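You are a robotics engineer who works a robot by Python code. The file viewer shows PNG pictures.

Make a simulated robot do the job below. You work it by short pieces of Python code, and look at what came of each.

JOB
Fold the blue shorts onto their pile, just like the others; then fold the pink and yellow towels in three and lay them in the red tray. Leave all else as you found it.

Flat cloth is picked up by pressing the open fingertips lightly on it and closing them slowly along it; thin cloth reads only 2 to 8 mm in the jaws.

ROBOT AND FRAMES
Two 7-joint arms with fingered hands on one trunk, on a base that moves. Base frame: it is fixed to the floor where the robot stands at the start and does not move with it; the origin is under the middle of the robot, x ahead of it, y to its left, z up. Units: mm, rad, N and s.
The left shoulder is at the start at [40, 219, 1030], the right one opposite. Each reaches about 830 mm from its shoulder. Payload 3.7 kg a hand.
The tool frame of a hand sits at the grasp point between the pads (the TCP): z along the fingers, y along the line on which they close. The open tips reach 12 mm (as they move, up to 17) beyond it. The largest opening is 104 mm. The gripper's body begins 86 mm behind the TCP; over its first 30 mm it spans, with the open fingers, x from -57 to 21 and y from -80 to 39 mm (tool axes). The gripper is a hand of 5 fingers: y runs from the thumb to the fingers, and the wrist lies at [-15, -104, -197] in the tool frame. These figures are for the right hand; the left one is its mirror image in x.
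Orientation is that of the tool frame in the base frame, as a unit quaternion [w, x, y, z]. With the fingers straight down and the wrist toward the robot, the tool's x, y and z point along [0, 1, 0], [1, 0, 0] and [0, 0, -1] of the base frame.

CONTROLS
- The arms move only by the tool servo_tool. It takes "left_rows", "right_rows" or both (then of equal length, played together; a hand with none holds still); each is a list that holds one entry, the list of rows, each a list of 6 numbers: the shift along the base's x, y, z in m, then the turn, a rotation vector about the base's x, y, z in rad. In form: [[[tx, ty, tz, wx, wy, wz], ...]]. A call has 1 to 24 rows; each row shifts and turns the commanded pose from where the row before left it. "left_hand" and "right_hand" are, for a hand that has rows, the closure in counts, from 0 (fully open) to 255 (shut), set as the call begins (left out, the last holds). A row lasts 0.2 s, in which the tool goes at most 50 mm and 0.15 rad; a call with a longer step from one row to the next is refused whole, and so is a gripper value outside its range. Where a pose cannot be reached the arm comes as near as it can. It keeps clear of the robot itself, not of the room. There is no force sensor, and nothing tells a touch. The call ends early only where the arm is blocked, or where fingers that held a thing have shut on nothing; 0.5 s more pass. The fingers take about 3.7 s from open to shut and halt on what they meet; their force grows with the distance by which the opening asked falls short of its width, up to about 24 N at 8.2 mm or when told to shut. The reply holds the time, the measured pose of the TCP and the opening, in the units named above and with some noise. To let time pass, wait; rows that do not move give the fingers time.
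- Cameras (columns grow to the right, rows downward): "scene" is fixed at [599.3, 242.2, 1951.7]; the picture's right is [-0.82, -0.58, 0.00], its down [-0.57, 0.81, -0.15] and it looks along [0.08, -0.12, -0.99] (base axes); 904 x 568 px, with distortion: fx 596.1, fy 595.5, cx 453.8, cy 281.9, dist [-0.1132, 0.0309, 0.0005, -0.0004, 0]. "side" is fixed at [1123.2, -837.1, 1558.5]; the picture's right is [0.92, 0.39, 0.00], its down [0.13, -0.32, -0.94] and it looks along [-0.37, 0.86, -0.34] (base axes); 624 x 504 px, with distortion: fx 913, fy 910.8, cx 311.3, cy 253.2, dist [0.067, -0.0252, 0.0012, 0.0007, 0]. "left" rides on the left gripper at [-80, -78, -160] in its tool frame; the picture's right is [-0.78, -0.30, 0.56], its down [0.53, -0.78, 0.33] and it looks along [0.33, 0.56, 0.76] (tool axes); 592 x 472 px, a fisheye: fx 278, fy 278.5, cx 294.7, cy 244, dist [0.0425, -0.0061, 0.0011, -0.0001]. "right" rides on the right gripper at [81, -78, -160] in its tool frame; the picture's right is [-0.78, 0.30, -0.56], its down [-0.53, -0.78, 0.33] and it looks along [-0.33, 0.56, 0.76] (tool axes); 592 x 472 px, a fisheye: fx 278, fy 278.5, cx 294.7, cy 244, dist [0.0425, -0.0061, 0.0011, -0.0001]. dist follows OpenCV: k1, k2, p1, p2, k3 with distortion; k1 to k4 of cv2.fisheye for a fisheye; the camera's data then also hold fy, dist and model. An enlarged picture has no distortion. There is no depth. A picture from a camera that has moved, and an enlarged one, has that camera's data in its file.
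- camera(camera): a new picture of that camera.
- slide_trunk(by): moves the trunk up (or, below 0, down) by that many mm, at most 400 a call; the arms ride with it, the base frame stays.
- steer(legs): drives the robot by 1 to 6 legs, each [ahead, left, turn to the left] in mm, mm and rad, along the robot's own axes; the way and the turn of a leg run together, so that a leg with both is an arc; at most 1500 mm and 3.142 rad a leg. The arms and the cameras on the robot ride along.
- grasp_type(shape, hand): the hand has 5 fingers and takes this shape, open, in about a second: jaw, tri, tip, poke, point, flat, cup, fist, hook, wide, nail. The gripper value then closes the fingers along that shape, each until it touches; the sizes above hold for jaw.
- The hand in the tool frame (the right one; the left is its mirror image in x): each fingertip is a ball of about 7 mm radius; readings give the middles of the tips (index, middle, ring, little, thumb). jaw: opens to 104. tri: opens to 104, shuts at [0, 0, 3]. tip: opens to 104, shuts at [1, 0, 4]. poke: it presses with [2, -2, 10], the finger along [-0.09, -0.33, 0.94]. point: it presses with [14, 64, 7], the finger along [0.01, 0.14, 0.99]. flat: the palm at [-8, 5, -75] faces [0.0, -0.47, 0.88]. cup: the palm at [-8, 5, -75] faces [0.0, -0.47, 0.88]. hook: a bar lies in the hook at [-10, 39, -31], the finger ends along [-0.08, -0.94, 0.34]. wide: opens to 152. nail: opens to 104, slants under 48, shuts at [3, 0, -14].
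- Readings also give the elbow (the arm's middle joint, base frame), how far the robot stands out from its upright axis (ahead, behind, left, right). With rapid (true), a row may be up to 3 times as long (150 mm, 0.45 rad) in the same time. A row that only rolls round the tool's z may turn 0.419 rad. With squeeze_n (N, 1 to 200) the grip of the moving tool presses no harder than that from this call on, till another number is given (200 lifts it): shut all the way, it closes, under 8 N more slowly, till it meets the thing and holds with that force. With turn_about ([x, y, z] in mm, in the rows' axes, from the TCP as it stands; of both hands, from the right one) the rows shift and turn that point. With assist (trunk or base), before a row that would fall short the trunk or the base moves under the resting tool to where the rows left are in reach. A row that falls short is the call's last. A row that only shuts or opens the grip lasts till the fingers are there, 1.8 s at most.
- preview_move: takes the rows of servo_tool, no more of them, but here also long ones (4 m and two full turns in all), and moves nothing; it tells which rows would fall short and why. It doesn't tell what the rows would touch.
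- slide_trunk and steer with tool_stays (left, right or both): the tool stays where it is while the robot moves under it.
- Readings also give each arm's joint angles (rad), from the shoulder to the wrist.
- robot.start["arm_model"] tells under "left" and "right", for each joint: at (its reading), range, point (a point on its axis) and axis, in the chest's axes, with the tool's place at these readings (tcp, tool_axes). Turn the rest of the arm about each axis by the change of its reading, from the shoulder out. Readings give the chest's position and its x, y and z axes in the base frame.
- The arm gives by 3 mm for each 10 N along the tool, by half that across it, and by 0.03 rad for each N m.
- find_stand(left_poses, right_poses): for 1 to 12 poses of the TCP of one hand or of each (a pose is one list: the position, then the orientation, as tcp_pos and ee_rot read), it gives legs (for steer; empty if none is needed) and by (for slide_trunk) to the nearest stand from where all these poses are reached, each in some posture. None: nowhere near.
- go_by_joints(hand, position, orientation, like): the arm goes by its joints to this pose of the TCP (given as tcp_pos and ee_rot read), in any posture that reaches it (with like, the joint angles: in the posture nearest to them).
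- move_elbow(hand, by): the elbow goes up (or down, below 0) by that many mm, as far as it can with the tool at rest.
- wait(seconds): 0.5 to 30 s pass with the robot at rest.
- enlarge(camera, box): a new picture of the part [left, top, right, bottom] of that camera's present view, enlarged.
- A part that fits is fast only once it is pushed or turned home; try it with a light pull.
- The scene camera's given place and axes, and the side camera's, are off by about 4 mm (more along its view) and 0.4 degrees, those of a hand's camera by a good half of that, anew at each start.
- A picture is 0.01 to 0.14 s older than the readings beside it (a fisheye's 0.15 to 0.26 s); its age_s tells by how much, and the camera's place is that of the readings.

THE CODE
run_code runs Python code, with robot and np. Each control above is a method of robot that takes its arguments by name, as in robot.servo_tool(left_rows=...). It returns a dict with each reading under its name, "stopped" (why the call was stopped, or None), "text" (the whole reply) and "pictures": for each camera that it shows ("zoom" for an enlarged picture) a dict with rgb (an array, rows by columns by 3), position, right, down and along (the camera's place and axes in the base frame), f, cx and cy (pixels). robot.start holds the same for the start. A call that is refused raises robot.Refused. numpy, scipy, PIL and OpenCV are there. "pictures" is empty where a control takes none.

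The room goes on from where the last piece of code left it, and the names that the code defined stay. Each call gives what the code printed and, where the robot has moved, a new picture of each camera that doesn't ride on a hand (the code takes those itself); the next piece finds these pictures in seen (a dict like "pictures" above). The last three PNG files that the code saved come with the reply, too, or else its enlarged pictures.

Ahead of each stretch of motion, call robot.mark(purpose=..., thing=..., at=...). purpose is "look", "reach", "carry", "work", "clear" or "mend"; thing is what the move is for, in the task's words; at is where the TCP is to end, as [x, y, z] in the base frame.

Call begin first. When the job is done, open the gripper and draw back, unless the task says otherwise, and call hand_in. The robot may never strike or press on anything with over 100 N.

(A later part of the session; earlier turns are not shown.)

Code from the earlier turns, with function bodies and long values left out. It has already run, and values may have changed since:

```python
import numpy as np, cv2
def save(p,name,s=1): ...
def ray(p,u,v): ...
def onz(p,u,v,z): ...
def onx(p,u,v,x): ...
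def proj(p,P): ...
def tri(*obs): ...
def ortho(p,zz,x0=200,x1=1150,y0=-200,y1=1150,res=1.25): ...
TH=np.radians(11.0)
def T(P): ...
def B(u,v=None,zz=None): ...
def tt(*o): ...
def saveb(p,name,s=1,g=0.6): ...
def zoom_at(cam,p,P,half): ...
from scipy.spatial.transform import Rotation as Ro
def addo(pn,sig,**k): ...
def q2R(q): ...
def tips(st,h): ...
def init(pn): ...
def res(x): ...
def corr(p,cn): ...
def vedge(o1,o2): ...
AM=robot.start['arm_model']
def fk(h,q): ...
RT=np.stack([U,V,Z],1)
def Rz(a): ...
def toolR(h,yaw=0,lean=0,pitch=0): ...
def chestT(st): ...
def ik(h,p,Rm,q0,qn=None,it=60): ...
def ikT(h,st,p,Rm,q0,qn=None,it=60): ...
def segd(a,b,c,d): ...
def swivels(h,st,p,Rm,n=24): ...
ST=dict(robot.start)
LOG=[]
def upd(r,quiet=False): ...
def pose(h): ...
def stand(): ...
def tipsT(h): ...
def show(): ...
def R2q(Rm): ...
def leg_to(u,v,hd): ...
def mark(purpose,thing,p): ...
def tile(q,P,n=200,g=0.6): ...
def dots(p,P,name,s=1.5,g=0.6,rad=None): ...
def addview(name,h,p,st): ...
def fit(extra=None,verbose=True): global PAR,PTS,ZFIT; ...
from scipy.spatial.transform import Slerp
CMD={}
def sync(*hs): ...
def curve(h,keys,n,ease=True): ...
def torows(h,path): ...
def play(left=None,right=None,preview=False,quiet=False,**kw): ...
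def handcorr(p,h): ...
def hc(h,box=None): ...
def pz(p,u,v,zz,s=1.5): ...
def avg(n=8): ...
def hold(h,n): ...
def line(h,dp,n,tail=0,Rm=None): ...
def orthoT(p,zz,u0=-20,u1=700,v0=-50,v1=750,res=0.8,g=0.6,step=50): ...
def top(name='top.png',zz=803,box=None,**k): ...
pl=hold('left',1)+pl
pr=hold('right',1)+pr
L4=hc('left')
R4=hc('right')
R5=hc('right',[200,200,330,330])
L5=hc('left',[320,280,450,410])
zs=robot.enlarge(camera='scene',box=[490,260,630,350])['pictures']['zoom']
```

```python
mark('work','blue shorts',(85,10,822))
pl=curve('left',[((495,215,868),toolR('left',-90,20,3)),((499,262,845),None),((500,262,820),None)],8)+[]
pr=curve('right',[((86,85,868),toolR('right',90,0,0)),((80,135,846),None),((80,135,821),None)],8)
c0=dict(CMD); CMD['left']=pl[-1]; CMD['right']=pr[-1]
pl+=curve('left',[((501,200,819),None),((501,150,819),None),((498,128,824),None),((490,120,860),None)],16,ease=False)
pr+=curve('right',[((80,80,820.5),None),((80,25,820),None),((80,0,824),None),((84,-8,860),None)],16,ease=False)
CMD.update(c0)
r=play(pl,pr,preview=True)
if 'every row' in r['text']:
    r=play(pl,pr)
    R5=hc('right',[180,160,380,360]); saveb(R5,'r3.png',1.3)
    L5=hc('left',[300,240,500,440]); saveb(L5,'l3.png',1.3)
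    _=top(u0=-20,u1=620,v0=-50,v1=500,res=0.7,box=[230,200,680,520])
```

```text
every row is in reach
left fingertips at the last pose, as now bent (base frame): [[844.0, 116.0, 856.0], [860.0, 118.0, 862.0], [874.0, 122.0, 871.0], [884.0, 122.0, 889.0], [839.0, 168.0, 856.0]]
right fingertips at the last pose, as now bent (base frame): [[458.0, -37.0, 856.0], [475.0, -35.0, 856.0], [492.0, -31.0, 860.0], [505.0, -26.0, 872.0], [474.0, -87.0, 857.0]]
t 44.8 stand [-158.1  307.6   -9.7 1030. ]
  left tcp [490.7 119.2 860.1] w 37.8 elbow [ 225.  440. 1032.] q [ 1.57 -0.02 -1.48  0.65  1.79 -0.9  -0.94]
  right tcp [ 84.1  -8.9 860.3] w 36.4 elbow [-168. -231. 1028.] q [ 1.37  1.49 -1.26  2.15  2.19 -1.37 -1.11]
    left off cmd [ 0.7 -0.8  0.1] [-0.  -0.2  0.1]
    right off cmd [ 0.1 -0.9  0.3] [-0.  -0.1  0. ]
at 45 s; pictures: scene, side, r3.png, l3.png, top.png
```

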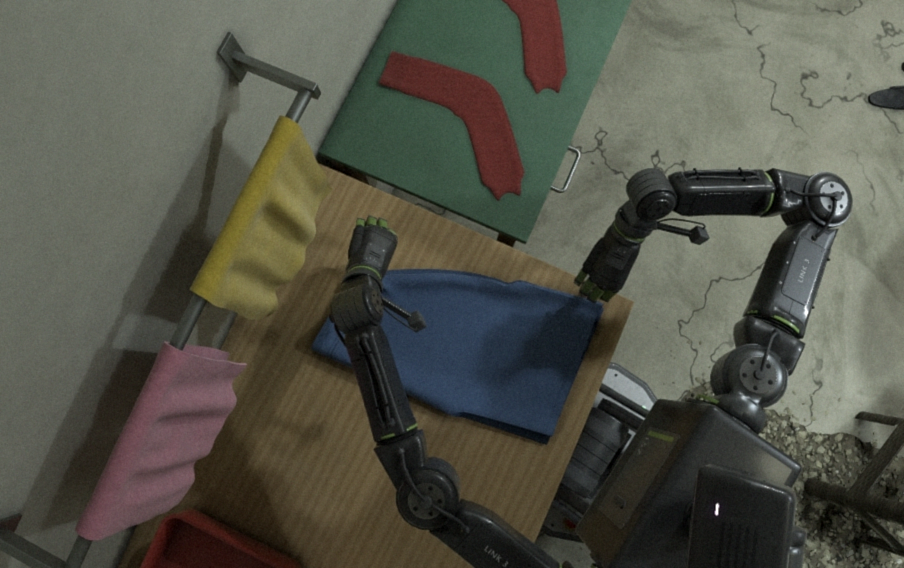

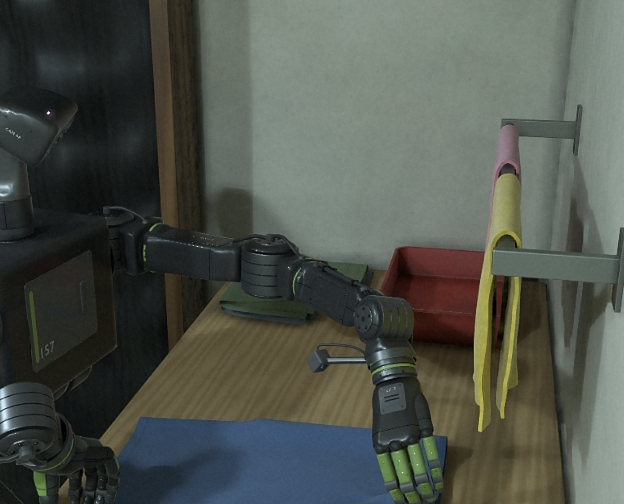

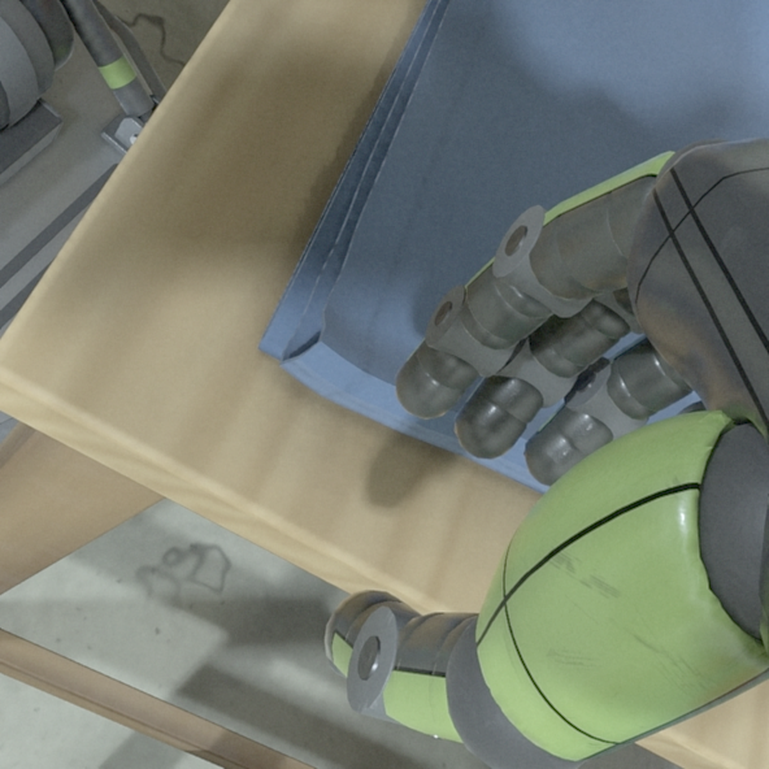

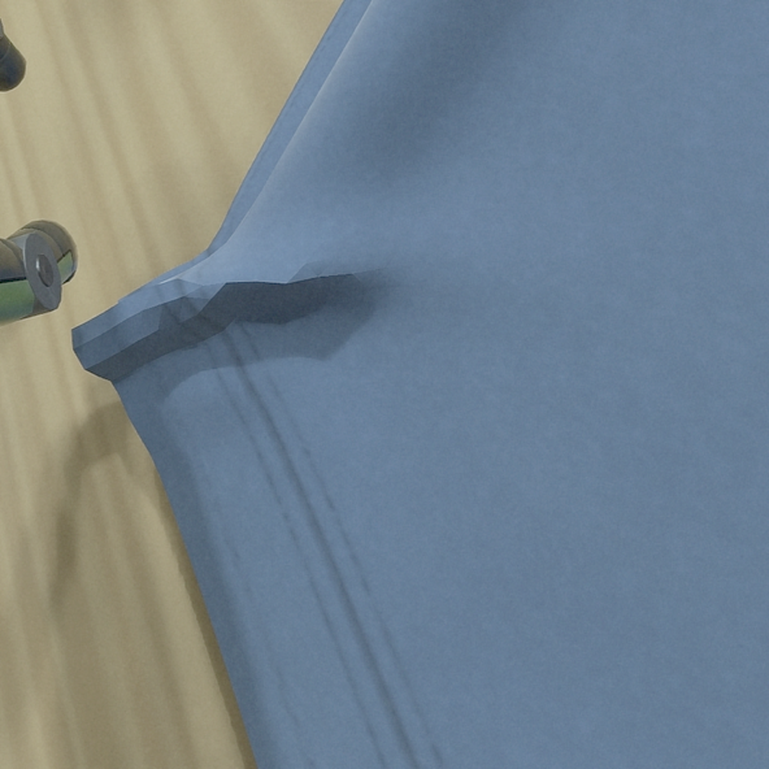

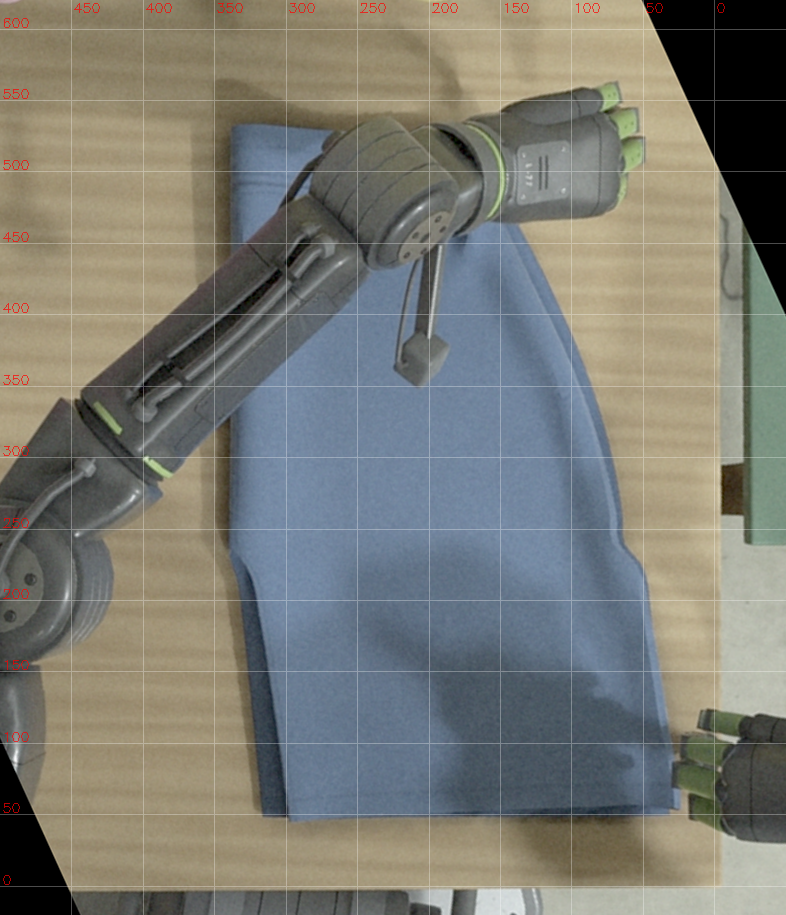

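```python
def follow(h,st,q,path,W=None,sub=3,k=0,qr=None):
    """emulate the arm along a path of table-frame poses"""
    Rc,tc=chestT(st); q=np.array(q,float); lo,hi=np.array(AM[h]['range']).T; out=[]
    W=np.ones(7) if W is None else np.array(W)
    for p,Rm in path:
        p=Rc.T@(np.array(p,float)-tc); Rm=Rc.T@Rm
        for i in range(sub):
            pp,RR,P_,A_=fk(h,q)
            e=np.r_[(p-pp)/300,Ro.from_matrix(Rm@RR.T).as_rotvec()]
            J=np.vstack([np.cross(A_,pp-P_).T/300,A_.T])
            w=W.copy()
            for rep in range(2):
                Ji=(w[:,None]*J.T)@np.linalg.inv(J@(w[:,None]*J.T)+1e-3*np.eye(6)); dq=Ji@e
                if k and i==0: dq+=(np.eye(7)-Ji@J)@(qr-q)*k
                bad=((q+dq<lo+.03)|(q+dq>hi-.03))
                if not bad.any(): break
                w[bad]=1e-4
            q=np.clip(q+dq,lo+.02,hi-.02)
        pp,RR,P_,A_=fk(h,q)
        out.append((q.copy(),P_@Rc.T+tc,np.linalg.norm(p-pp)+100*np.linalg.norm(Ro.from_matrix(Rm@RR.T).as_rotvec())))
    return out
def interp(a,b,n):
    sl=Slerp([0,1],Ro.from_matrix([a[1],b[1]])); return [(a[0]+(b[0]-a[0])*t,sl(t).as_matrix()) for t in np.arange(1,n+1)/n]
LL=[l for l in LOG if 'left_tcp_pos' in l]
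for i in range(1,len(LL)):
    l0,l1=LL[i-1],LL[i]
    if np.abs(np.array(l0['robot x, y, heading'])-l1['robot x, y, heading']).max()>1: continue
    x_,y_,hd=l1['robot x, y, heading']; p_=T([x_,y_,0]); st=(p_[0],p_[1],np.degrees(hd-TH),l1['chest position'][2])
    for h in('left','right'):
        a_=(T(l0[h+'_tcp_pos']),RT.T@q2R(l0[h+'_ee_rot'])); b_=(T(l1[h+'_tcp_pos']),RT.T@q2R(l1[h+'_ee_rot']))
        if np.linalg.norm(a_[0]-b_[0])<60: continue
        o=follow(h,st,l0[h+'_joint angles'],interp(a_,b_,15))
        print(i,h,'pred',o[-1][1][3].round(),'real',T(l1[h+'_elbow']).round(),(o[-1][0]-l1[h+'_joint angles']).round(2))
```

```text
2 left pred [ 187.  773. 1027.] real [ 187.  776. 1025.] [ 0.01 -0.   -0.03 -0.02  0.04  0.01 -0.02]
2 right pred [ 176.  273. 1127.] real [ 179.  273. 1122.] [ 0.02 -0.01 -0.02 -0.02  0.02  0.03 -0.02]
7 left pred [ 183.  665. 1066.] real [ 185.  674. 1065.] [ 0.   -0.02 -0.02 -0.05  0.03 -0.   -0.03]
7 right pred [  69.   53. 1117.] real [  74.   54. 1114.] [ 0.02 -0.   -0.04 -0.01  0.01  0.02 -0.03]
10 left pred [ 218.  413. 1049.] real [ 218.  416. 1048.] [ 0.   -0.   -0.03 -0.    0.04  0.01 -0.  ]
10 right pred [-159. -233. 1011.] real [-161. -231. 1009.] [ 0.06  0.   -0.07  0.    0.01  0.01 -0.01]
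12 left pred [ 232.  464. 1028.] real [ 230.  467. 1031.] [-0.01 -0.    0.02  0.   -0.02 -0.01  0.  ]
12 right pred [-158. -234. 1025.] real [-160. -231. 1026.] [-0.02  0.    0.02  0.   -0.    0.   -0.  ]
at 45 s; pictures: none, as the robot has not moved
```

```python
def spheres(h,P_,p,Rm):
    sg=1 if h=='right' else -1; S=[]
    for t in np.linspace(0,1,6): S.append((*(P_[1]+(P_[3]-P_[1])*t),52))
    for t in np.linspace(0.15,1,7): S.append((*(P_[3]+(P_[5]-P_[3])*t),42))
    for x,y,z_,r_ in [(-15,-70,-150,38),(-15,-30,-115,38),(0,5,-85,24),(-35,5,-85,24),(0,25,-40,14),(-45,25,-45,14),(0,-35,-55,16),(81,-78,-160,24),(-20,8,0,12)]:
        S.append((*(p+Rm@np.array([sg*x,y,z_])),r_))
    return np.array(S)
def boxd(P,lo,hi): return np.linalg.norm(np.maximum(np.maximum(np.array(lo)-P,P-np.array(hi)),0),axis=1)
def clear(st,SL,SR,extra=()):
    d={}
    A=np.vstack([SL,SR]); P=A[:,:3]; r_=A[:,3]
    d['door']=(boxd(P,(-2000,940,0),(-115,1200,2500))-r_).min()
    d['wall']=min((1085-P[:,1]-r_).min(),(695-P[:,0]-r_).min())
    arm=np.r_[0:14,len(SL):len(SL)+14]
    d['table']=(boxd(P[arm],(-4,-6,720),(700,1085,800))-r_[arm]).min()
    d['rail']=(boxd(P,(578,0,1205),(700,700,1242))-r_).min()
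    d['arms']=(np.linalg.norm(SL[:,None,:3]-SR[None,:,:3],axis=2)-SL[:,None,3]-SR[None,:,3]).min()
    Rc,tc=chestT(st); idx=np.r_[4:len(SL),len(SL)+4:len(A)]; Pc=(P[idx]-tc)@Rc
    d['chest']=min((boxd(Pc,(-120,-150,-160),(100,150,90))-r_[idx]).min(),(boxd(Pc,(-60,-90,90),(90,90,370))-r_[idx]).min())
    for nm,lo,hi in extra: d[nm]=(boxd(P,lo,hi)-r_).min()
    return d
def sim(st,ql,qr,pl,pr,extra=(),verbose=False):
    ol=follow('left',st,ql,pl); or_=follow('right',st,qr,pr); worst={}
    for (a_,Pa,ea),(b_,Pb,eb),(p1,R1),(p2,R2) in zip(ol,or_,pl,pr):
        d=clear(st,spheres('left',Pa,p1,R1),spheres('right',Pb,p2,R2),extra); d['err']=-max(ea,eb)
        for h,q_ in(('left',a_),('right',b_)):
            lo,hi=np.array(AM[h]['range']).T; d['lim'+h[0]]=100*np.minimum(q_-lo,hi-q_).min()
        for k_,v_ in d.items(): worst[k_]=min(worst.get(k_,1e9),round(float(v_)))
        if verbose: print(p1.round(),a_.round(2),Pa[3].round(),'|',p2.round(),b_.round(2),Pb[3].round(),{k_:round(float(v_)) for k_,v_ in d.items() if v_<30})
    return ol[-1][0],or_[-1][0],worst,(ol[-1][1][3].round(),or_[-1][1][3].round())
def chain(start,keys,n=5):
    out=[]; a_=start
    for p,Rm in keys:
        b_=(np.array(p,float),Rm if Rm is not None else a_[1]); out+=interp(a_,b_,n); a_=b_
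    return out
def ride(pz_,s0,s1):
    R0_,t0=chestT(s0); R1,t1=chestT(s1); return (R1@R0_.T@(pz_[0]-t0)+t1,R1@R0_.T@pz_[1])
s0=stand(); ql=ST['left_joint angles']; qr=ST['right_joint angles']
pl=chain(pose('left'),[((380,270,900),toolR('left',-30,10)),((249,295,880),toolR('left',0)),((249,295,820),None)])
pr=chain(pose('right'),[((150,30,900),toolR('right',60)),((249,95,880),toolR('right',20)),((249,95,820),None)])
print(sim(s0,ql,qr,pl,pr,verbose=True))
```

```text
[469. 149. 868.] [ 1.65  0.17 -1.65  1.05  1.62 -0.8  -0.39] [ 234.  496. 1055.] | [ 97.  -1. 868.] [ 1.39  1.48 -1.25  2.17  2.16 -1.32 -0.98] [-161. -234. 1027.] {'err': 0}
[446. 180. 876.] [ 1.76  0.27 -1.77  1.3   1.46 -0.79  0.08] [ 231.  529. 1086.] | [110.   7. 876.] [ 1.41  1.45 -1.24  2.17  2.12 -1.28 -0.84] [-153. -234. 1027.] {'err': 0}
[424. 210. 884.] [ 1.85  0.34 -1.84  1.48  1.34 -0.87  0.46] [ 224.  552. 1110.] | [124.  14. 884.] [ 1.43  1.42 -1.23  2.18  2.07 -1.24 -0.7 ] [-144. -234. 1028.] {'err': 0}
[402. 240. 892.] [ 1.92  0.4  -1.87  1.63  1.27 -0.99  0.76] [ 216.  571. 1128.] | [137.  22. 892.] [ 1.45  1.39 -1.22  2.19  2.01 -1.21 -0.54] [-134. -233. 1028.] {'err': 0}
[380. 270. 900.] [ 1.98  0.44 -1.88  1.74  1.27 -1.14  1.  ] [ 207.  586. 1142.] | [150.  30. 900.] [ 1.48  1.36 -1.22  2.2   1.94 -1.19 -0.38] [-123. -232. 1029.] {'err': 0}
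[354. 275. 896.] [ 2.    0.46 -1.88  1.85  1.24 -1.2   1.21] [ 204.  591. 1146.] | [170.  43. 896.] [ 1.49  1.3  -1.24  2.21  1.81 -1.15 -0.16] [-104. -230. 1028.] {'err': 0}
[328. 280. 892.] [ 2.01  0.46 -1.88  1.95  1.22 -1.27  1.4 ] [ 202.  594. 1149.] | [190.  56. 892.] [ 1.5   1.23 -1.27  2.22  1.66 -1.13  0.07] [ -83. -225. 1028.] {'err': 0, 'limr': 29}
[301. 285. 888.] [ 2.02  0.46 -1.87  2.05  1.21 -1.35  1.59] [ 201.  594. 1152.] | [209.  69. 888.] [ 1.52  1.15 -1.3   2.22  1.5  -1.14  0.3 ] [ -59. -218. 1027.] {'err': 0, 'limr': 29}
[275. 290. 884.] [ 2.03  0.46 -1.86  2.13  1.23 -1.42  1.77] [ 201.  592. 1155.] | [229.  82. 884.] [ 1.53  1.06 -1.33  2.21  1.36 -1.18  0.53] [ -32. -209. 1028.] {'err': 0}
[249. 295. 880.] [ 2.03  0.44 -1.85  2.21  1.25 -1.49  1.96] [ 201.  587. 1157.] | [249.  95. 880.] [ 1.54  0.97 -1.36  2.18  1.24 -1.24  0.74] [  -5. -195. 1028.] {'arms': 25, 'err': 0, 'liml': 30}
[249. 295. 868.] [ 2.01  0.43 -1.87  2.22  1.22 -1.48  1.98] [ 204.  584. 1151.] | [249.  95. 868.] [ 1.51  0.97 -1.37  2.19  1.21 -1.22  0.75] [  -6. -196. 1023.] {'arms': 25, 'err': 0, 'liml': 29}
[249. 295. 856.] [ 1.98  0.43 -1.89  2.22  1.18 -1.48  2.  ] [ 207.  582. 1144.] | [249.  95. 856.] [ 1.49  0.97 -1.39  2.19  1.17 -1.2   0.75] [  -7. -196. 1017.] {'arms': 25, 'err': 0, 'liml': 29}
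[249. 295. 844.] [ 1.96  0.42 -1.91  2.23  1.15 -1.47  2.02] [ 211.  579. 1138.] | [249.  95. 844.] [ 1.46  0.97 -1.4   2.19  1.14 -1.18  0.76] [  -8. -197. 1012.] {'arms': 25, 'err': 0, 'liml': 29}
[249. 295. 832.] [ 1.94  0.41 -1.93  2.23  1.11 -1.47  2.04] [ 214.  577. 1131.] | [249.  95. 832.] [ 1.44  0.98 -1.42  2.19  1.1  -1.16  0.77] [  -9. -197. 1007.] {'arms': 25, 'err': 0, 'liml': 29}
[249. 295. 820.] [ 1.91  0.4  -1.95  2.23  1.07 -1.46  2.06] [ 216.  574. 1124.] | [249.  95. 820.] [ 1.41  0.98 -1.43  2.19  1.07 -1.14  0.77] [ -10. -197. 1002.] {'arms': 25, 'err': 0, 'liml': 29}
(array([ 1.91184485,  0.40394135, -1.95424771,  2.22549624,  1.07449466,
       -1.45974062,  2.0630246 ]), array([ 1.41023147,  0.97702345, -1.43202595,  2.19372631,  1.06580096,
       -1.13967371,  0.77412461]), {'door': 366, 'wall': 180, 'table': 132, 'rail': 193, 'arms': 25, 'chest': 156, 'err': 0, 'liml': 29, 'limr': 29}, (array([ 216.,  574., 1124.]), array([ -10., -197., 1002.])))
at 45 s; pictures: none, as the robot has not moved
```

```python
qlg,qrg,_,_=sim(s0,ql,qr,pl,pr)
import itertools
res_=[]
for tz in (1110,1200):
    zl=1110-(tz-1030)
    gl=(np.array([249,295,820.]),toolR('left',0)); gr=(np.array([249,95,820.]),toolR('right',20))
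    ul=(np.array([290,330,zl]),toolR('left',0)); ur=(np.array([290,130,zl]),toolR('right',20))
    q1,q2,w,_=sim(s0,qlg,qrg,interp(gl,ul,6),interp(gr,ur,6))
    s1=np.array([*s0[:3],tz]); ul=(ul[0]+[0,0,tz-1030],ul[1]); ur=(ur[0]+[0,0,tz-1030],ur[1])
    for st3,yl,yr in itertools.product([(-230,430,45),(-200,480,45),(-180,430,60),(-220,520,30),(-170,500,60),(-280,480,35)],(30,45),(50,)):
        st=np.array([*st3,tz],float)
        a_=ride(ul,s1,st); b_=ride(ur,s1,st)
        keys=[(335,1100),(215,1010),(120,925),(60,850)]
        pl_=chain(a_,[((u_,997,z_),toolR('left',yl)) for u_,z_ in keys],3); pr_=chain(b_,[((u_,797,z_),toolR('right',yr)) for u_,z_ in keys],3)
        _,_,w,el=sim(st,q1,q2,pl_,pr_); print(tz,st3,yl,yr,w,el)
```

```text
1110 (-230, 430, 45) 30 50 {'door': -42, 'wall': 23, 'table': 162, 'rail': 204, 'arms': 23, 'chest': 134, 'err': -98, 'liml': 11, 'limr': 53} (array([-321.,  928., 1118.]), array([ 205.,  495., 1075.]))
1110 (-230, 430, 45) 45 50 {'door': -27, 'wall': 25, 'table': 162, 'rail': 204, 'arms': 24, 'chest': 131, 'err': -96, 'liml': 17, 'limr': 53} (array([-282.,  912., 1186.]), array([ 205.,  495., 1075.]))
1110 (-200, 480, 45) 30 50 {'door': -52, 'wall': 23, 'table': 162, 'rail': 204, 'arms': 23, 'chest': 122, 'err': -42, 'liml': 11, 'limr': 42} (array([-321.,  980., 1120.]), array([ 241.,  536., 1073.]))
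1110 (-200, 480, 45) 45 50 {'door': -52, 'wall': 25, 'table': 162, 'rail': 204, 'arms': 24, 'chest': 120, 'err': -63, 'liml': 14, 'limr': 42} (array([-296.,  976., 1150.]), array([ 241.,  536., 1073.]))
1110 (-180, 430, 60) 30 50 {'door': -36, 'wall': 23, 'table': 162, 'rail': 199, 'arms': 12, 'chest': 119, 'err': -108, 'liml': 13, 'limr': 33} (array([-317.,  874., 1012.]), array([ 262.,  569., 1072.]))
1110 (-180, 430, 60) 45 50 {'door': -17, 'wall': 25, 'table': 162, 'rail': 199, 'arms': 15, 'chest': 115, 'err': -106, 'liml': 16, 'limr': 33} (array([-310.,  875., 1017.]), array([ 262.,  569., 1072.]))
1110 (-220, 520, 30) 30 50 {'door': -52, 'wall': -13, 'table': 162, 'rail': 204, 'arms': 31, 'chest': 141, 'err': -1, 'liml': 33, 'limr': 51} (array([-305., 1046., 1130.]), array([ 205.,  495., 1076.]))
1110 (-220, 520, 30) 45 50 {'door': -52, 'wall': -12, 'table': 162, 'rail': 204, 'arms': 32, 'chest': 134, 'err': -2, 'liml': 24, 'limr': 51} (array([-278., 1045., 1144.]), array([ 205.,  495., 1076.]))
1110 (-170, 500, 60) 30 50 {'door': -47, 'wall': 23, 'table': 162, 'rail': 177, 'arms': 12, 'chest': 112, 'err': -140, 'liml': 7, 'limr': 20} (array([-275.,  935., 1219.]), array([ 285.,  623., 1068.]))
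1110 (-170, 500, 60) 45 50 {'door': -45, 'wall': 25, 'table': 162, 'rail': 177, 'arms': 15, 'chest': 106, 'err': -160, 'liml': 11, 'limr': 20} (array([-263.,  933., 1218.]), array([ 285.,  623., 1068.]))
1110 (-280, 480, 35) 30 50 {'door': -52, 'wall': 23, 'table': 162, 'rail': 204, 'arms': 28, 'chest': 143, 'err': -92, 'liml': 23, 'limr': 56} (array([-319.,  995., 1122.]), array([ 162.,  461., 1072.]))
1110 (-280, 480, 35) 45 50 {'door': -52, 'wall': 25, 'table': 162, 'rail': 204, 'arms': 30, 'chest': 136, 'err': -92, 'liml': 17, 'limr': 56} (array([-286.,  981., 1172.]), array([ 162.,  461., 1072.]))
1200 (-230, 430, 45) 30 50 {'door': -42, 'wall': 23, 'table': 162, 'rail': 204, 'arms': 23, 'chest': 145, 'err': -102, 'liml': 28, 'limr': 58} (array([-300.,  924., 1175.]), array([ 192.,  487., 1099.]))
1200 (-230, 430, 45) 45 50 {'door': -28, 'wall': 25, 'table': 162, 'rail': 204, 'arms': 24, 'chest': 136, 'err': -101, 'liml': 21, 'limr': 58} (array([-261.,  915., 1220.]), array([ 192.,  487., 1099.]))
1200 (-200, 480, 45) 30 50 {'door': -52, 'wall': 23, 'table': 162, 'rail': 204, 'arms': 23, 'chest': 138, 'err': -32, 'liml': 31, 'limr': 49} (array([-305.,  978., 1168.]), array([ 229.,  523., 1091.]))
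1200 (-200, 480, 45) 45 50 {'door': -52, 'wall': 25, 'table': 162, 'rail': 204, 'arms': 24, 'chest': 134, 'err': -32, 'liml': 25, 'limr': 49} (array([-290.,  976., 1166.]), array([ 229.,  523., 1091.]))
1200 (-180, 430, 60) 30 50 {'door': -38, 'wall': 23, 'table': 162, 'rail': 188, 'arms': 12, 'chest': 126, 'err': -113, 'liml': 11, 'limr': 42} (array([-304.,  883., 1145.]), array([ 252.,  556., 1094.]))
1200 (-180, 430, 60) 45 50 {'door': -17, 'wall': 25, 'table': 162, 'rail': 188, 'arms': 15, 'chest': 122, 'err': -111, 'liml': 7, 'limr': 42} (array([-296.,  882., 1147.]), array([ 252.,  556., 1094.]))
1200 (-220, 520, 30) 30 50 {'door': -52, 'wall': -13, 'table': 162, 'rail': 204, 'arms': 31, 'chest': 145, 'err': 0, 'liml': 46, 'limr': 51} (array([-279., 1046., 1190.]), array([ 191.,  485., 1091.]))
1200 (-220, 520, 30) 45 50 {'door': -52, 'wall': -11, 'table': 162, 'rail': 204, 'arms': 32, 'chest': 145, 'err': 0, 'liml': 38, 'limr': 51} (array([-250., 1044., 1200.]), array([ 191.,  485., 1091.]))
1200 (-170, 500, 60) 30 50 {'door': -52, 'wall': 23, 'table': 162, 'rail': 168, 'arms': 12, 'chest': 125, 'err': -311, 'liml': 18, 'limr': 24} (array([-265.,  951., 1234.]), array([ 276.,  602., 1082.]))
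1200 (-170, 500, 60) 45 50 {'door': -35, 'wall': 1, 'table': -33, 'rail': 168, 'arms': 15, 'chest': 50, 'err': -761, 'liml': 2, 'limr': 24} (array([-119.,  859., 1123.]), array([ 276.,  602., 1082.]))
1200 (-280, 480, 35) 30 50 {'door': -52, 'wall': 23, 'table': 162, 'rail': 204, 'arms': 28, 'chest': 147, 'err': -97, 'liml': 31, 'limr': 61} (array([-296.,  990., 1183.]), array([ 148.,  457., 1098.]))
1200 (-280, 480, 35) 45 50 {'door': -52, 'wall': 25, 'table': 162, 'rail': 204, 'arms': 30, 'chest': 143, 'err': -96, 'liml': 27, 'limr': 61} (array([-291.,  986., 1158.]), array([ 148.,  457., 1098.]))
at 45 s; pictures: none, as the robot has not moved
```

```python
def set_elbow(h,st,q,p,Rm,dz,n=200):
    """emulate move_elbow: self-motion till the elbow has moved by dz"""
    Rc,tc=chestT(st); q=np.array(q,float); lo,hi=np.array(AM[h]['range']).T
    pc=Rc.T@(np.array(p,float)-tc); Rl_=Rc.T@Rm; z0=fk(h,q)[2][3][2]
    for i in range(n):
        pp,RR,P_,A_=fk(h,q)
        if abs(P_[3][2]-z0)>=abs(dz): break
        J=np.vstack([np.cross(A_,pp-P_).T/300,A_.T]); nv=np.linalg.svd(J)[2][-1]
        g=np.cross(A_[:3],P_[3]-P_[:3])[:,2]@nv[:3]
        if abs(g)<5: break
        e=np.r_[(pc-pp)/300,Ro.from_matrix(Rl_@RR.T).as_rotvec()]
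        q2=q+0.04*nv*np.sign(g*dz)+np.linalg.pinv(J)@e
        if (q2<lo+.05).any() or (q2>hi-.05).any(): break
        q=q2
    return q
for tz in (1200,):
    zl=1110-(tz-1030)
    ul=(np.array([290,330,zl]),toolR('left',0)); ur=(np.array([290,130,zl]),toolR('right',20))
    q1,q2,w,_=sim(s0,qlg,qrg,interp(gl,ul,6),interp(gr,ur,6))
    s1=np.array([*s0[:3],tz]); ul=(ul[0]+[0,0,tz-1030],ul[1]); ur=(ur[0]+[0,0,tz-1030],ur[1])
    for dz in (-300,-380):
      q1d=set_elbow('left',s1,q1,*ul,dz); print(dz,q1d.round(2),fk('left',q1d)[2][3].round())
      for st3,(yl,yr) in itertools.product([(-200,500,40),(-220,520,30),(-240,560,20),(-200,560,20),(-260,600,10)],((30,50),(15,30))):
        st=np.array([*st3,tz],float)
        a_=ride(ul,s1,st); b_=ride(ur,s1,st)
        keys=[(335,1100),(215,1010),(120,925),(60,850)]
        pl_=chain(a_,[((u_,997,z_),toolR('left',yl)) for u_,z_ in keys],3); pr_=chain(b_,[((u_,797,z_),toolR('right',yr)) for u_,z_ in keys],3)
        _,_,w,el=sim(st,q1d,q2,pl_,pr_); print(tz,st3,yl,yr,w,el)
```

```text
-300 [ 1.57  0.56 -1.18  2.12  1.09 -1.95  1.51] [318. 371.   8.]
1200 (-200, 500, 40) 30 50 {'door': -52, 'wall': 23, 'table': 162, 'rail': 204, 'arms': 26, 'chest': 133, 'err': -4, 'liml': 13, 'limr': 50} (array([-326.,  992., 1094.]), array([ 223.,  517., 1090.]))
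1200 (-200, 500, 40) 15 30 {'door': -52, 'wall': 24, 'table': 162, 'rail': 205, 'arms': 13, 'chest': 140, 'err': -9, 'liml': 24, 'limr': 30} (array([-334.,  991., 1094.]), array([ 202.,  551., 1098.]))
1200 (-220, 520, 30) 30 50 {'door': -52, 'wall': -3, 'table': 162, 'rail': 204, 'arms': 31, 'chest': 145, 'err': 0, 'liml': 28, 'limr': 51} (array([-314., 1033., 1112.]), array([ 191.,  485., 1091.]))
1200 (-220, 520, 30) 15 30 {'door': -52, 'wall': -4, 'table': 162, 'rail': 205, 'arms': 19, 'chest': 135, 'err': 0, 'liml': 33, 'limr': 39} (array([-327., 1033., 1114.]), array([ 173.,  521., 1102.]))
1200 (-240, 560, 20) 30 50 {'door': -52, 'wall': -56, 'table': 162, 'rail': 204, 'arms': 35, 'chest': 134, 'err': 0, 'liml': 25, 'limr': 49} (array([-287., 1089., 1131.]), array([ 156.,  460., 1090.]))
1200 (-240, 560, 20) 15 30 {'door': -52, 'wall': -57, 'table': 162, 'rail': 205, 'arms': 23, 'chest': 121, 'err': 0, 'liml': 30, 'limr': 37} (array([-304., 1089., 1138.]), array([ 145.,  498., 1102.]))
1200 (-200, 560, 20) 30 50 {'door': -52, 'wall': -59, 'table': 162, 'rail': 204, 'arms': 35, 'chest': 98, 'err': 0, 'liml': 23, 'limr': 42} (array([-280., 1089., 1149.]), array([ 187.,  482., 1090.]))
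1200 (-200, 560, 20) 15 30 {'door': -52, 'wall': -60, 'table': 162, 'rail': 205, 'arms': 23, 'chest': 83, 'err': 0, 'liml': 29, 'limr': 29} (array([-295., 1088., 1159.]), array([ 173.,  521., 1103.]))
1200 (-260, 600, 10) 30 50 {'door': -52, 'wall': -102, 'table': 162, 'rail': 204, 'arms': 38, 'chest': 117, 'err': 0, 'liml': 22, 'limr': 39} (array([-248., 1135., 1150.]), array([ 112.,  438., 1091.]))
1200 (-260, 600, 10) 15 30 {'door': -52, 'wall': -104, 'table': 162, 'rail': 205, 'arms': 26, 'chest': 114, 'err': 0, 'liml': 27, 'limr': 36} (array([-267., 1137., 1163.]), array([ 108.,  475., 1104.]))
-380 [ 1.57  0.56 -1.18  2.12  1.09 -1.95  1.51] [318. 371.   8.]
1200 (-200, 500, 40) 30 50 {'door': -52, 'wall': 23, 'table': 162, 'rail': 204, 'arms': 26, 'chest': 133, 'err': -4, 'liml': 13, 'limr': 50} (array([-326.,  992., 1094.]), array([ 223.,  517., 1090.]))
1200 (-200, 500, 40) 15 30 {'door': -52, 'wall': 24, 'table': 162, 'rail': 205, 'arms': 13, 'chest': 140, 'err': -9, 'liml': 24, 'limr': 30} (array([-334.,  991., 1094.]), array([ 202.,  551., 1098.]))
1200 (-220, 520, 30) 30 50 {'door': -52, 'wall': -3, 'table': 162, 'rail': 204, 'arms': 31, 'chest': 145, 'err': 0, 'liml': 28, 'limr': 51} (array([-314., 1033., 1112.]), array([ 191.,  485., 1091.]))
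1200 (-220, 520, 30) 15 30 {'door': -52, 'wall': -4, 'table': 162, 'rail': 205, 'arms': 19, 'chest': 135, 'err': 0, 'liml': 33, 'limr': 39} (array([-327., 1033., 1114.]), array([ 173.,  521., 1102.]))
1200 (-240, 560, 20) 30 50 {'door': -52, 'wall': -56, 'table': 162, 'rail': 204, 'arms': 35, 'chest': 134, 'err': 0, 'liml': 25, 'limr': 49} (array([-287., 1089., 1131.]), array([ 156.,  460., 1090.]))
1200 (-240, 560, 20) 15 30 {'door': -52, 'wall': -57, 'table': 162, 'rail': 205, 'arms': 23, 'chest': 121, 'err': 0, 'liml': 30, 'limr': 37} (array([-304., 1089., 1138.]), array([ 145.,  498., 1102.]))
1200 (-200, 560, 20) 30 50 {'door': -52, 'wall': -59, 'table': 162, 'rail': 204, 'arms': 35, 'chest': 98, 'err': 0, 'liml': 23, 'limr': 42} (array([-280., 1089., 1149.]), array([ 187.,  482., 1090.]))
1200 (-200, 560, 20) 15 30 {'door': -52, 'wall': -60, 'table': 162, 'rail': 205, 'arms': 23, 'chest': 83, 'err': 0, 'liml': 29, 'limr': 29} (array([-295., 1088., 1159.]), array([ 173.,  521., 1103.]))
1200 (-260, 600, 10) 30 50 {'door': -52, 'wall': -102, 'table': 162, 'rail': 204, 'arms': 38, 'chest': 117, 'err': 0, 'liml': 22, 'limr': 39} (array([-248., 1135., 1150.]), array([ 112.,  438., 1091.]))
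1200 (-260, 600, 10) 15 30 {'door': -52, 'wall': -104, 'table': 162, 'rail': 205, 'arms': 26, 'chest': 114, 'err': 0, 'liml': 27, 'limr': 36} (array([-267., 1137., 1163.]), array([ 108.,  475., 1104.]))
at 45 s; pictures: none, as the robot has not moved
```

```python
import time
def family(h,st,p,Rm,seeds):
    out=[]
    for q0 in seeds:
        q,e,P_=ikT(h,st,p,Rm,q0,it=40)
        if e<1.5 and q[1]<1.6: out.append((q,P_))
    return out
seedsL=[np.array([a_,b_,c_,1.8,1.0,-1.3,0.8]) for a_,b_,c_ in [(0,0.1,0),(0.2,0.3,-0.3),(0.5,0,0.4),(0.4,0.6,-0.6),(0.0,-0.2,-0.5),(0.9,0.6,-1.0)]]
t0=time.time(); found=[]
for tz,st3,(yl,pt) in itertools.product((1130,1220),[(-200,500,40),(-220,540,25),(-200,600,10),(-300,520,35),(-300,580,20),(-160,540,30)],((30,0),(45,25),(55,35))):
    st=np.array([*st3,tz],float); Rl=toolR('left',yl,0,pt); pf=np.array([60,997,850.])
    best=None
    for q,P_ in family('left',st,pf,Rl,seedsL):
        path=chain((pf,Rl),[((u_,997,z_),Rl) for u_,z_ in [(120,925),(215,1010),(335,1100)]],3)
        o=follow('left',st,q,[(pf,Rl)]+path); w=1e9; lim=1e9; err=0
        for (q_,Pa,e),(p1,R1) in zip(o,[(pf,Rl)]+path):
            S=spheres('left',Pa,p1,R1); w=min(w,(boxd(S[:,:3],(-2000,940,0),(-115,1200,2500))-S[:,3]).min(),(boxd(S[:14,:3],(-4,-6,720),(700,1085,830))-S[:14,3]).min())
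            lo,hi=np.array(AM['left']['range']).T; lim=min(lim,np.minimum(q_-lo,hi-q_).min()); err=max(err,e)
        sc=min(w,300*lim)-err*3
        if best is None or sc>best[0]: best=(round(sc),round(w),round(lim,2),round(err),q.round(2),P_[3].round(),o[-1][0].round(2))
    if best and best[0]>0: print(tz,st3,yl,pt,best)
print(time.time()-t0)
```

```text
1130 (-200, 500, 40) 45 25 (28, 28, np.float64(0.19), 0, array([ 0.14,  0.23, -0.17,  2.12, -0.09, -1.19,  0.36]), array([-305.,  787.,  827.]), array([ 1.28, -0.22, -0.31,  1.02, -0.22, -1.31,  0.46]))
1130 (-200, 500, 40) 55 35 (53, 53, np.float64(0.18), 0, array([ 0.11,  0.33, -0.39,  2.11, -0.49, -1.13,  0.8 ]), array([-331.,  799.,  832.]), array([ 1.21, -0.22, -0.45,  1.08, -0.46, -1.29,  0.71]))
1130 (-220, 540, 25) 45 25 (2, 2, np.float64(0.18), 0, array([-0.08,  0.32, -0.04,  2.33, -0.21, -1.27,  0.55]), array([-322.,  842.,  829.]), array([ 1.16,  0.  , -0.29,  1.35, -0.26, -1.54,  0.48]))
1130 (-220, 540, 25) 55 35 (46, 46, np.float64(0.22), 0, array([-0.15,  0.13, -0.11,  2.29, -0.65, -1.1 ,  0.69]), array([-319.,  779.,  817.]), array([ 1.06, -0.16, -0.21,  1.37, -0.68, -1.41,  0.54]))
1130 (-300, 580, 20) 55 35 (43, 43, np.float64(0.22), 0, array([ 0.01,  0.11, -0.26,  2.14, -0.81, -1.25,  0.81]), array([-326.,  835.,  815.]), array([ 1.21, -0.18, -0.22,  1.02, -0.76, -1.33,  0.74]))
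1130 (-160, 540, 30) 45 25 (11, 11, np.float64(0.09), 0, array([-0.2 ,  0.29,  0.02,  2.42, -0.12, -1.21,  0.44]), array([-315.,  809.,  829.]), array([ 1.08, -0.03, -0.29,  1.55, -0.25, -1.64,  0.41]))
1130 (-160, 540, 30) 55 35 (19, 19, np.float64(0.12), 0, array([-0.28,  0.09, -0.06,  2.39, -0.56, -1.  ,  0.58]), array([-308.,  739.,  822.]), array([ 0.96, -0.23, -0.21,  1.58, -0.69, -1.46,  0.42]))
1220 (-200, 500, 40) 45 25 (28, 28, np.float64(0.24), 0, array([ 0.04,  0.32, -0.28,  1.93, -0.2 , -0.9 ,  0.58]), array([-346.,  786.,  919.]), array([ 1.09, -0.16, -0.41,  1.09, -0.23, -1.21,  0.54]))
1220 (-200, 500, 40) 55 35 (58, 58, np.float64(0.2), 0, array([ 0.02,  0.32, -0.43,  1.88, -0.69, -0.9 ,  1.05]), array([-351.,  780.,  918.]), array([ 1.02, -0.2 , -0.49,  1.11, -0.54, -1.18,  0.81]))
1220 (-220, 540, 25) 45 25 (28, 28, np.float64(0.27), 0, array([-0.22,  0.08,  0.06,  2.12, -0.3 , -0.88,  0.42]), array([-331.,  758.,  908.]), array([ 0.92, -0.13, -0.11,  1.41, -0.46, -1.34,  0.39]))
1220 (-220, 540, 25) 55 35 (58, 58, np.float64(0.28), 0, array([-0.24,  0.19, -0.16,  2.05, -0.84, -0.91,  1.03]), array([-351.,  782.,  913.]), array([ 0.87, -0.12, -0.27,  1.4 , -0.71, -1.3 ,  0.68]))
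1220 (-200, 600, 10) 45 25 (24, 28, np.float64(0.08), 0, array([-0.57, -0.06,  0.19,  2.35, -0.48, -0.81,  0.6 ]), array([-348.,  779.,  944.]), array([ 0.73, -0.04, -0.  ,  1.84, -0.57, -1.57,  0.31]))
1220 (-200, 600, 10) 55 35 (42, 42, np.float64(0.17), 0, array([-0.58,  0.13, -0.08,  2.25, -1.07, -1.  ,  1.25]), array([-360.,  833.,  947.]), array([ 0.67, -0.03, -0.14,  1.81, -0.82, -1.49,  0.55]))
1220 (-300, 520, 35) 45 25 (20, 24, np.float64(0.09), 1, array([ 0.23,  0.23, -0.39,  1.73, -0.35, -0.97,  0.73]), array([-358.,  826.,  923.]), array([ 1.5 , -0.31, -0.4 ,  0.19, -0.32, -0.81,  0.81]))
1220 (-300, 520, 35) 55 35 (2, 52, np.float64(0.05), 4, array([ 0.23,  0.24, -0.56,  1.67, -0.76, -1.03,  1.17]), array([-358.,  827.,  923.]), array([ 1.45, -0.35, -0.61,  0.21, -0.54, -0.89,  1.22]))
1220 (-300, 580, 20) 45 25 (26, 26, np.float64(0.25), 0, array([-0.09,  0.05, -0.08,  2.01, -0.52, -0.98,  0.61]), array([-349.,  810.,  903.]), array([ 1.07, -0.15, -0.13,  1.09, -0.56, -1.25,  0.56]))
1220 (-300, 580, 20) 55 35 (37, 37, np.float64(0.26), 0, array([-0.07,  0.18, -0.32,  1.91, -0.93, -1.11,  1.14]), array([-356.,  846.,  907.]), array([ 1.04, -0.15, -0.29,  1.05, -0.78, -1.25,  0.88]))
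1220 (-160, 540, 30) 45 25 (28, 28, np.float64(0.2), 0, array([-0.32,  0.05,  0.1 ,  2.2 , -0.17, -0.82,  0.27]), array([-315.,  725.,  914.]), array([ 0.82, -0.2 , -0.12,  1.6 , -0.46, -1.41,  0.28]))
1220 (-160, 540, 30) 55 35 (58, 58, np.float64(0.22), 0, array([-0.37,  0.14, -0.1 ,  2.13, -0.79, -0.77,  0.93]), array([-339.,  739.,  921.]), array([ 0.75, -0.18, -0.27,  1.6 , -0.71, -1.33,  0.55]))
5.056830644607544
at 45 s; pictures: none, as the robot has not moved
```

```python
s0=stand(); ql=ST['left_joint angles']; qr=ST['right_joint angles']
YL,YR=18,25
pl=chain(pose('left'),[((380,270,900),toolR('left',-25,10)),((249,295,880),toolR('left',YL)),((249,295,820),None),((249,295,860),None)])
pr=chain(pose('right'),[((150,30,900),toolR('right',60)),((249,95,880),toolR('right',YR)),((249,95,820),None),((249,95,860),None)])
qlg,qrg,w,el=sim(s0,ql,qr,pl,pr); print(w,el,qlg.round(2))
s1=np.array([*s0[:3],1220.])
a0=(np.array([249,295,1050.]),toolR('left',YL)); b0=(np.array([249,95,1050.]),toolR('right',YR))
a1=(np.array([345,345,1120.]),toolR('left',5,0,28)); b1=(np.array([255,166,1120.]),toolR('right',12,0,20))
q1,q2,w,el=sim(s1,qlg,qrg,interp(a0,a1,8),interp(b0,b1,8)); print(w,el,q1.round(2),q2.round(2))
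for dz in (-250,-320,-400):
  q1d=set_elbow('left',s1,q1,*a1,dz); print(dz,q1d.round(2),fk('left',q1d)[2][3].round())
  for st3 in [(-220,540,25),(-200,520,30),(-220,560,25)]:
    st=np.array([*st3,1220.]); a_=ride(a1,s1,st); b_=ride(b1,s1,st)
    keys=[(335,1105,28),(215,1010,28),(120,925,25),(60,850,25)]
    pl_=chain(a_,[((u_,997,z_),toolR('left',47,0,pt)) for u_,z_,pt in keys],3); pr_=chain(b_,[((u_,797,z_),toolR('right',45,0,20)) for u_,z_,pt in keys],3)
    _,_,w,el=sim(st,q1d,q2,pl_,pr_,extra=[('tray',(350,715,790),(605,1040,880))]); print(st3,a_[0].round(),b_[0].round(),w,el)
```

```text
{'door': 370, 'wall': 179, 'table': 132, 'rail': 194, 'arms': 33, 'chest': 159, 'err': 0, 'liml': 37, 'limr': 31} (array([ 209.,  547., 1154.]), array([ -10., -198., 1018.])) [ 2.    0.31 -1.89  2.13  1.33 -1.62  2.27]
{'door': 360, 'wall': 333, 'table': 366, 'rail': 219, 'arms': 33, 'chest': 141, 'err': 0, 'liml': 25, 'limr': 11} (array([ 182.,  607., 1373.]), array([  40., -166., 1218.])) [ 2.16  0.49 -2.09  2.26  0.8  -1.57  2.1 ] [ 1.54  0.8  -1.32  2.4   0.79 -1.39  1.24]
-250 [ 1.46  0.59 -1.36  2.26  0.43 -1.96  1.56] [313. 379. -25.]
(-220, 540, 25) [ 172.  857. 1120.] [ 200.  659. 1120.] {'door': -52, 'wall': -23, 'table': 122, 'rail': 209, 'arms': 17, 'chest': 85, 'tray': 164, 'err': 0, 'liml': 25, 'limr': 34} (array([-271., 1053., 1110.]), array([ 149.,  454., 1036.]))
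(-200, 520, 30) [ 163.  870. 1120.] [ 208.  675. 1120.] {'door': -52, 'wall': 1, 'table': 122, 'rail': 209, 'arms': 17, 'chest': 81, 'tray': 164, 'err': 0, 'liml': 27, 'limr': 32} (array([-292., 1026., 1110.]), array([ 172.,  477., 1039.]))
(-220, 560, 25) [ 172.  877. 1120.] [ 200.  679. 1120.] {'door': -52, 'wall': -40, 'table': 122, 'rail': 209, 'arms': 17, 'chest': 78, 'tray': 164, 'err': 0, 'liml': 23, 'limr': 33} (array([-259., 1070., 1103.]), array([ 152.,  456., 1032.]))
-320 [ 1.46  0.59 -1.36  2.26  0.43 -1.96  1.56] [313. 379. -25.]
(-220, 540, 25) [ 172.  857. 1120.] [ 200.  659. 1120.] {'door': -52, 'wall': -23, 'table': 122, 'rail': 209, 'arms': 17, 'chest': 85, 'tray': 164, 'err': 0, 'liml': 25, 'limr': 34} (array([-271., 1053., 1110.]), array([ 149.,  454., 1036.]))
(-200, 520, 30) [ 163.  870. 1120.] [ 208.  675. 1120.] {'door': -52, 'wall': 1, 'table': 122, 'rail': 209, 'arms': 17, 'chest': 81, 'tray': 164, 'err': 0, 'liml': 27, 'limr': 32} (array([-292., 1026., 1110.]), array([ 172.,  477., 1039.]))
(-220, 560, 25) [ 172.  877. 1120.] [ 200.  679. 1120.] {'door': -52, 'wall': -40, 'table': 122, 'rail': 209, 'arms': 17, 'chest': 78, 'tray': 164, 'err': 0, 'liml': 23, 'limr': 33} (array([-259., 1070., 1103.]), array([ 152.,  456., 1032.]))
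-400 [ 1.46  0.59 -1.36  2.26  0.43 -1.96  1.56] [313. 379. -25.]
(-220, 540, 25) [ 172.  857. 1120.] [ 200.  659. 1120.] {'door': -52, 'wall': -23, 'table': 122, 'rail': 209, 'arms': 17, 'chest': 85, 'tray': 164, 'err': 0, 'liml': 25, 'limr': 34} (array([-271., 1053., 1110.]), array([ 149.,  454., 1036.]))
(-200, 520, 30) [ 163.  870. 1120.] [ 208.  675. 1120.] {'door': -52, 'wall': 1, 'table': 122, 'rail': 209, 'arms': 17, 'chest': 81, 'tray': 164, 'err': 0, 'liml': 27, 'limr': 32} (array([-292., 1026., 1110.]), array([ 172.,  477., 1039.]))
(-220, 560, 25) [ 172.  877. 1120.] [ 200.  679. 1120.] {'door': -52, 'wall': -40, 'table': 122, 'rail': 209, 'arms': 17, 'chest': 78, 'tray': 164, 'err': 0, 'liml': 23, 'limr': 33} (array([-259., 1070., 1103.]), array([ 152.,  456., 1032.]))
at 45 s; pictures: none, as the robot has not moved
```

```python
a1=(np.array([470,385,1135.]),toolR('left',12,0,28)); b1=(np.array([358,219,1135.]),toolR('right',14,0,20))
q1,q2,w,el=sim(s1,qlg,qrg,interp(a0,a1,8),interp(b0,b1,8)); print(w,el,q1.round(2),q2.round(2))
for dz in (-280,-310,-340,-400):
  q1d=set_elbow('left',s1,q1,*a1,dz); print(dz,q1d.round(2),fk('left',q1d)[2][3].round())
  for st3 in [(-220,540,25),(-200,520,30)]:
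    st=np.array([*st3,1220.]); a_=ride(a1,s1,st); b_=ride(b1,s1,st)
    keys=[(330,1110,28),(215,1010,28),(120,925,25),(60,850,25)]
    pl_=chain(a_,[((u_,997,z_),toolR('left',47,0,pt)) for u_,z_,pt in keys],3); pr_=chain(b_,[((u_,797,z_),toolR('right',45,0,20)) for u_,z_,pt in keys],3)
    _,_,w,el=sim(st,q1d,q2,pl_,pr_,extra=[('tray',(350,715,790),(605,1040,880))]); print(st3,a_[0].round(),b_[0].round(),w,el)
```

```text
{'door': 355, 'wall': 208, 'table': 368, 'rail': 93, 'arms': 20, 'chest': 163, 'err': 0, 'liml': 40, 'limr': 36} (array([ 187.,  622., 1352.]), array([ 100., -104., 1224.])) [ 2.09  0.55 -2.12  1.84  0.77 -1.35  1.85] [ 1.57  0.53 -1.35  1.97  0.79 -1.26  1.09]
-280 [ 1.    0.34 -0.66  1.84 -0.06 -1.76  0.85] [ 303.  313. -150.]
(-220, 540, 25) [ 252.  962. 1135.] [ 255.  761. 1135.] {'door': -52, 'wall': 41, 'table': 122, 'rail': 212, 'arms': 17, 'chest': 85, 'tray': 164, 'err': 0, 'liml': 34, 'limr': 48} (array([-350.,  971., 1000.]), array([ 149.,  454., 1036.]))
(-200, 520, 30) [ 234.  981. 1135.] [ 254.  782. 1135.] {'door': -52, 'wall': 41, 'table': 122, 'rail': 212, 'arms': 17, 'chest': 81, 'tray': 164, 'err': 0, 'liml': 35, 'limr': 39} (array([-359.,  940.,  999.]), array([ 172.,  478., 1039.]))
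-310 [ 0.9   0.19 -0.48  1.84 -0.23 -1.74  0.65] [ 296.  270. -180.]
(-220, 540, 25) [ 252.  962. 1135.] [ 255.  761. 1135.] {'door': -33, 'wall': 41, 'table': 122, 'rail': 212, 'arms': 17, 'chest': 85, 'tray': 164, 'err': 0, 'liml': 36, 'limr': 48} (array([-363.,  903.,  954.]), array([ 149.,  454., 1036.]))
(-200, 520, 30) [ 234.  981. 1135.] [ 254.  782. 1135.] {'door': -13, 'wall': 41, 'table': 122, 'rail': 212, 'arms': 17, 'chest': 81, 'tray': 164, 'err': 0, 'liml': 38, 'limr': 39} (array([-364.,  875.,  953.]), array([ 172.,  478., 1039.]))
-340 [ 0.79 -0.15 -0.17  1.84 -0.53 -1.59  0.29] [ 275.  169. -207.]
(-220, 540, 25) [ 252.  962. 1135.] [ 255.  761. 1135.] {'door': 34, 'wall': 41, 'table': 122, 'rail': 212, 'arms': 17, 'chest': 53, 'tray': 164, 'err': 0, 'liml': 26, 'limr': 48} (array([-332.,  763.,  908.]), array([ 149.,  454., 1036.]))
(-200, 520, 30) [ 234.  981. 1135.] [ 254.  782. 1135.] {'door': 34, 'wall': 41, 'table': 122, 'rail': 212, 'arms': 17, 'chest': 53, 'tray': 164, 'err': 0, 'liml': 24, 'limr': 39} (array([-323.,  745.,  907.]), array([ 172.,  478., 1039.]))
-400 [ 0.79 -0.15 -0.17  1.84 -0.53 -1.59  0.29] [ 275.  169. -207.]
(-220, 540, 25) [ 252.  962. 1135.] [ 255.  761. 1135.] {'door': 34, 'wall': 41, 'table': 122, 'rail': 212, 'arms': 17, 'chest': 53, 'tray': 164, 'err': 0, 'liml': 26, 'limr': 48} (array([-332.,  763.,  908.]), array([ 149.,  454., 1036.]))
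(-200, 520, 30) [ 234.  981. 1135.] [ 254.  782. 1135.] {'door': 34, 'wall': 41, 'table': 122, 'rail': 212, 'arms': 17, 'chest': 53, 'tray': 164, 'err': 0, 'liml': 24, 'limr': 39} (array([-323.,  745.,  907.]), array([ 172.,  478., 1039.]))
at 45 s; pictures: none, as the robot has not moved
```

```python
mark('reach','blue shorts',(249,95,818))
pl=curve('left',[((400,230,895),toolR('left',-45,12)),((270,292,870),toolR('left',10)),((249,295,822),toolR('left',YL))],20)
pr=curve('right',[((150,30,890),toolR('right',62)),((238,88,865),toolR('right',30)),((249,95,826),toolR('right',YR))],20)
r=play(pl,pr,preview=True)
if 'every row' in r['text']:
    r=play(pl,pr,left_hand=95,right_hand=95)
    print(tipsT('left').round(1)); print(tipsT('right').round(1))
    R5=hc('right'); saveb(R5,'r3.png',1.5)
    L5=hc('left'); saveb(L5,'l3.png',1.5)
    _=top(u0=-20,u1=620,v0=-50,v1=500,res=0.7,box=[230,200,680,520])
```

```text
every row is in reach
left fingertips at the last pose, as now bent (base frame): [[599.0, 274.0, 818.0], [591.0, 290.0, 818.0], [582.0, 305.0, 822.0], [577.0, 319.0, 835.0], [550.0, 254.0, 819.0]]
right fingertips at the last pose, as now bent (base frame): [[629.0, 91.0, 822.0], [638.0, 77.0, 822.0], [649.0, 63.0, 826.0], [659.0, 53.0, 838.0], [590.0, 55.0, 823.0]]
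t 49.4 stand [-158.1  307.6   -9.7 1028.7]
  left tcp [248.4 294.7 822.6] w 65.0 elbow [ 223.  544. 1112.] q [ 1.86  0.31 -1.88  2.13  1.2  -1.68  2.31]
  right tcp [248.5  94.1 826.5] w 64.4 elbow [ -16. -197. 1009.] q [ 1.45  1.   -1.44  2.17  1.17 -1.09  0.63]
    left off cmd [-0.6 -0.3  0.6] [ 0.  -0.2  0.1]
    right off cmd [-0.5 -0.9  0.5] [0.1 0.1 0.4]
[[286.7 301.9 819.3]
 [283.2 318.2 818.2]
 [278.8 333.9 821.7]
 [272.5 346.7 834.4]
 [209.1 281.6 819.9]]
[[282.  116.  822.9]
 [289.1 100.4 822.2]
 [297.   85.8 826.1]
 [304.3  73.8 838.3]
 [211.2  76.2 824.3]]
at 49 s; pictures: scene, side, r3.png, l3.png, top.png
```

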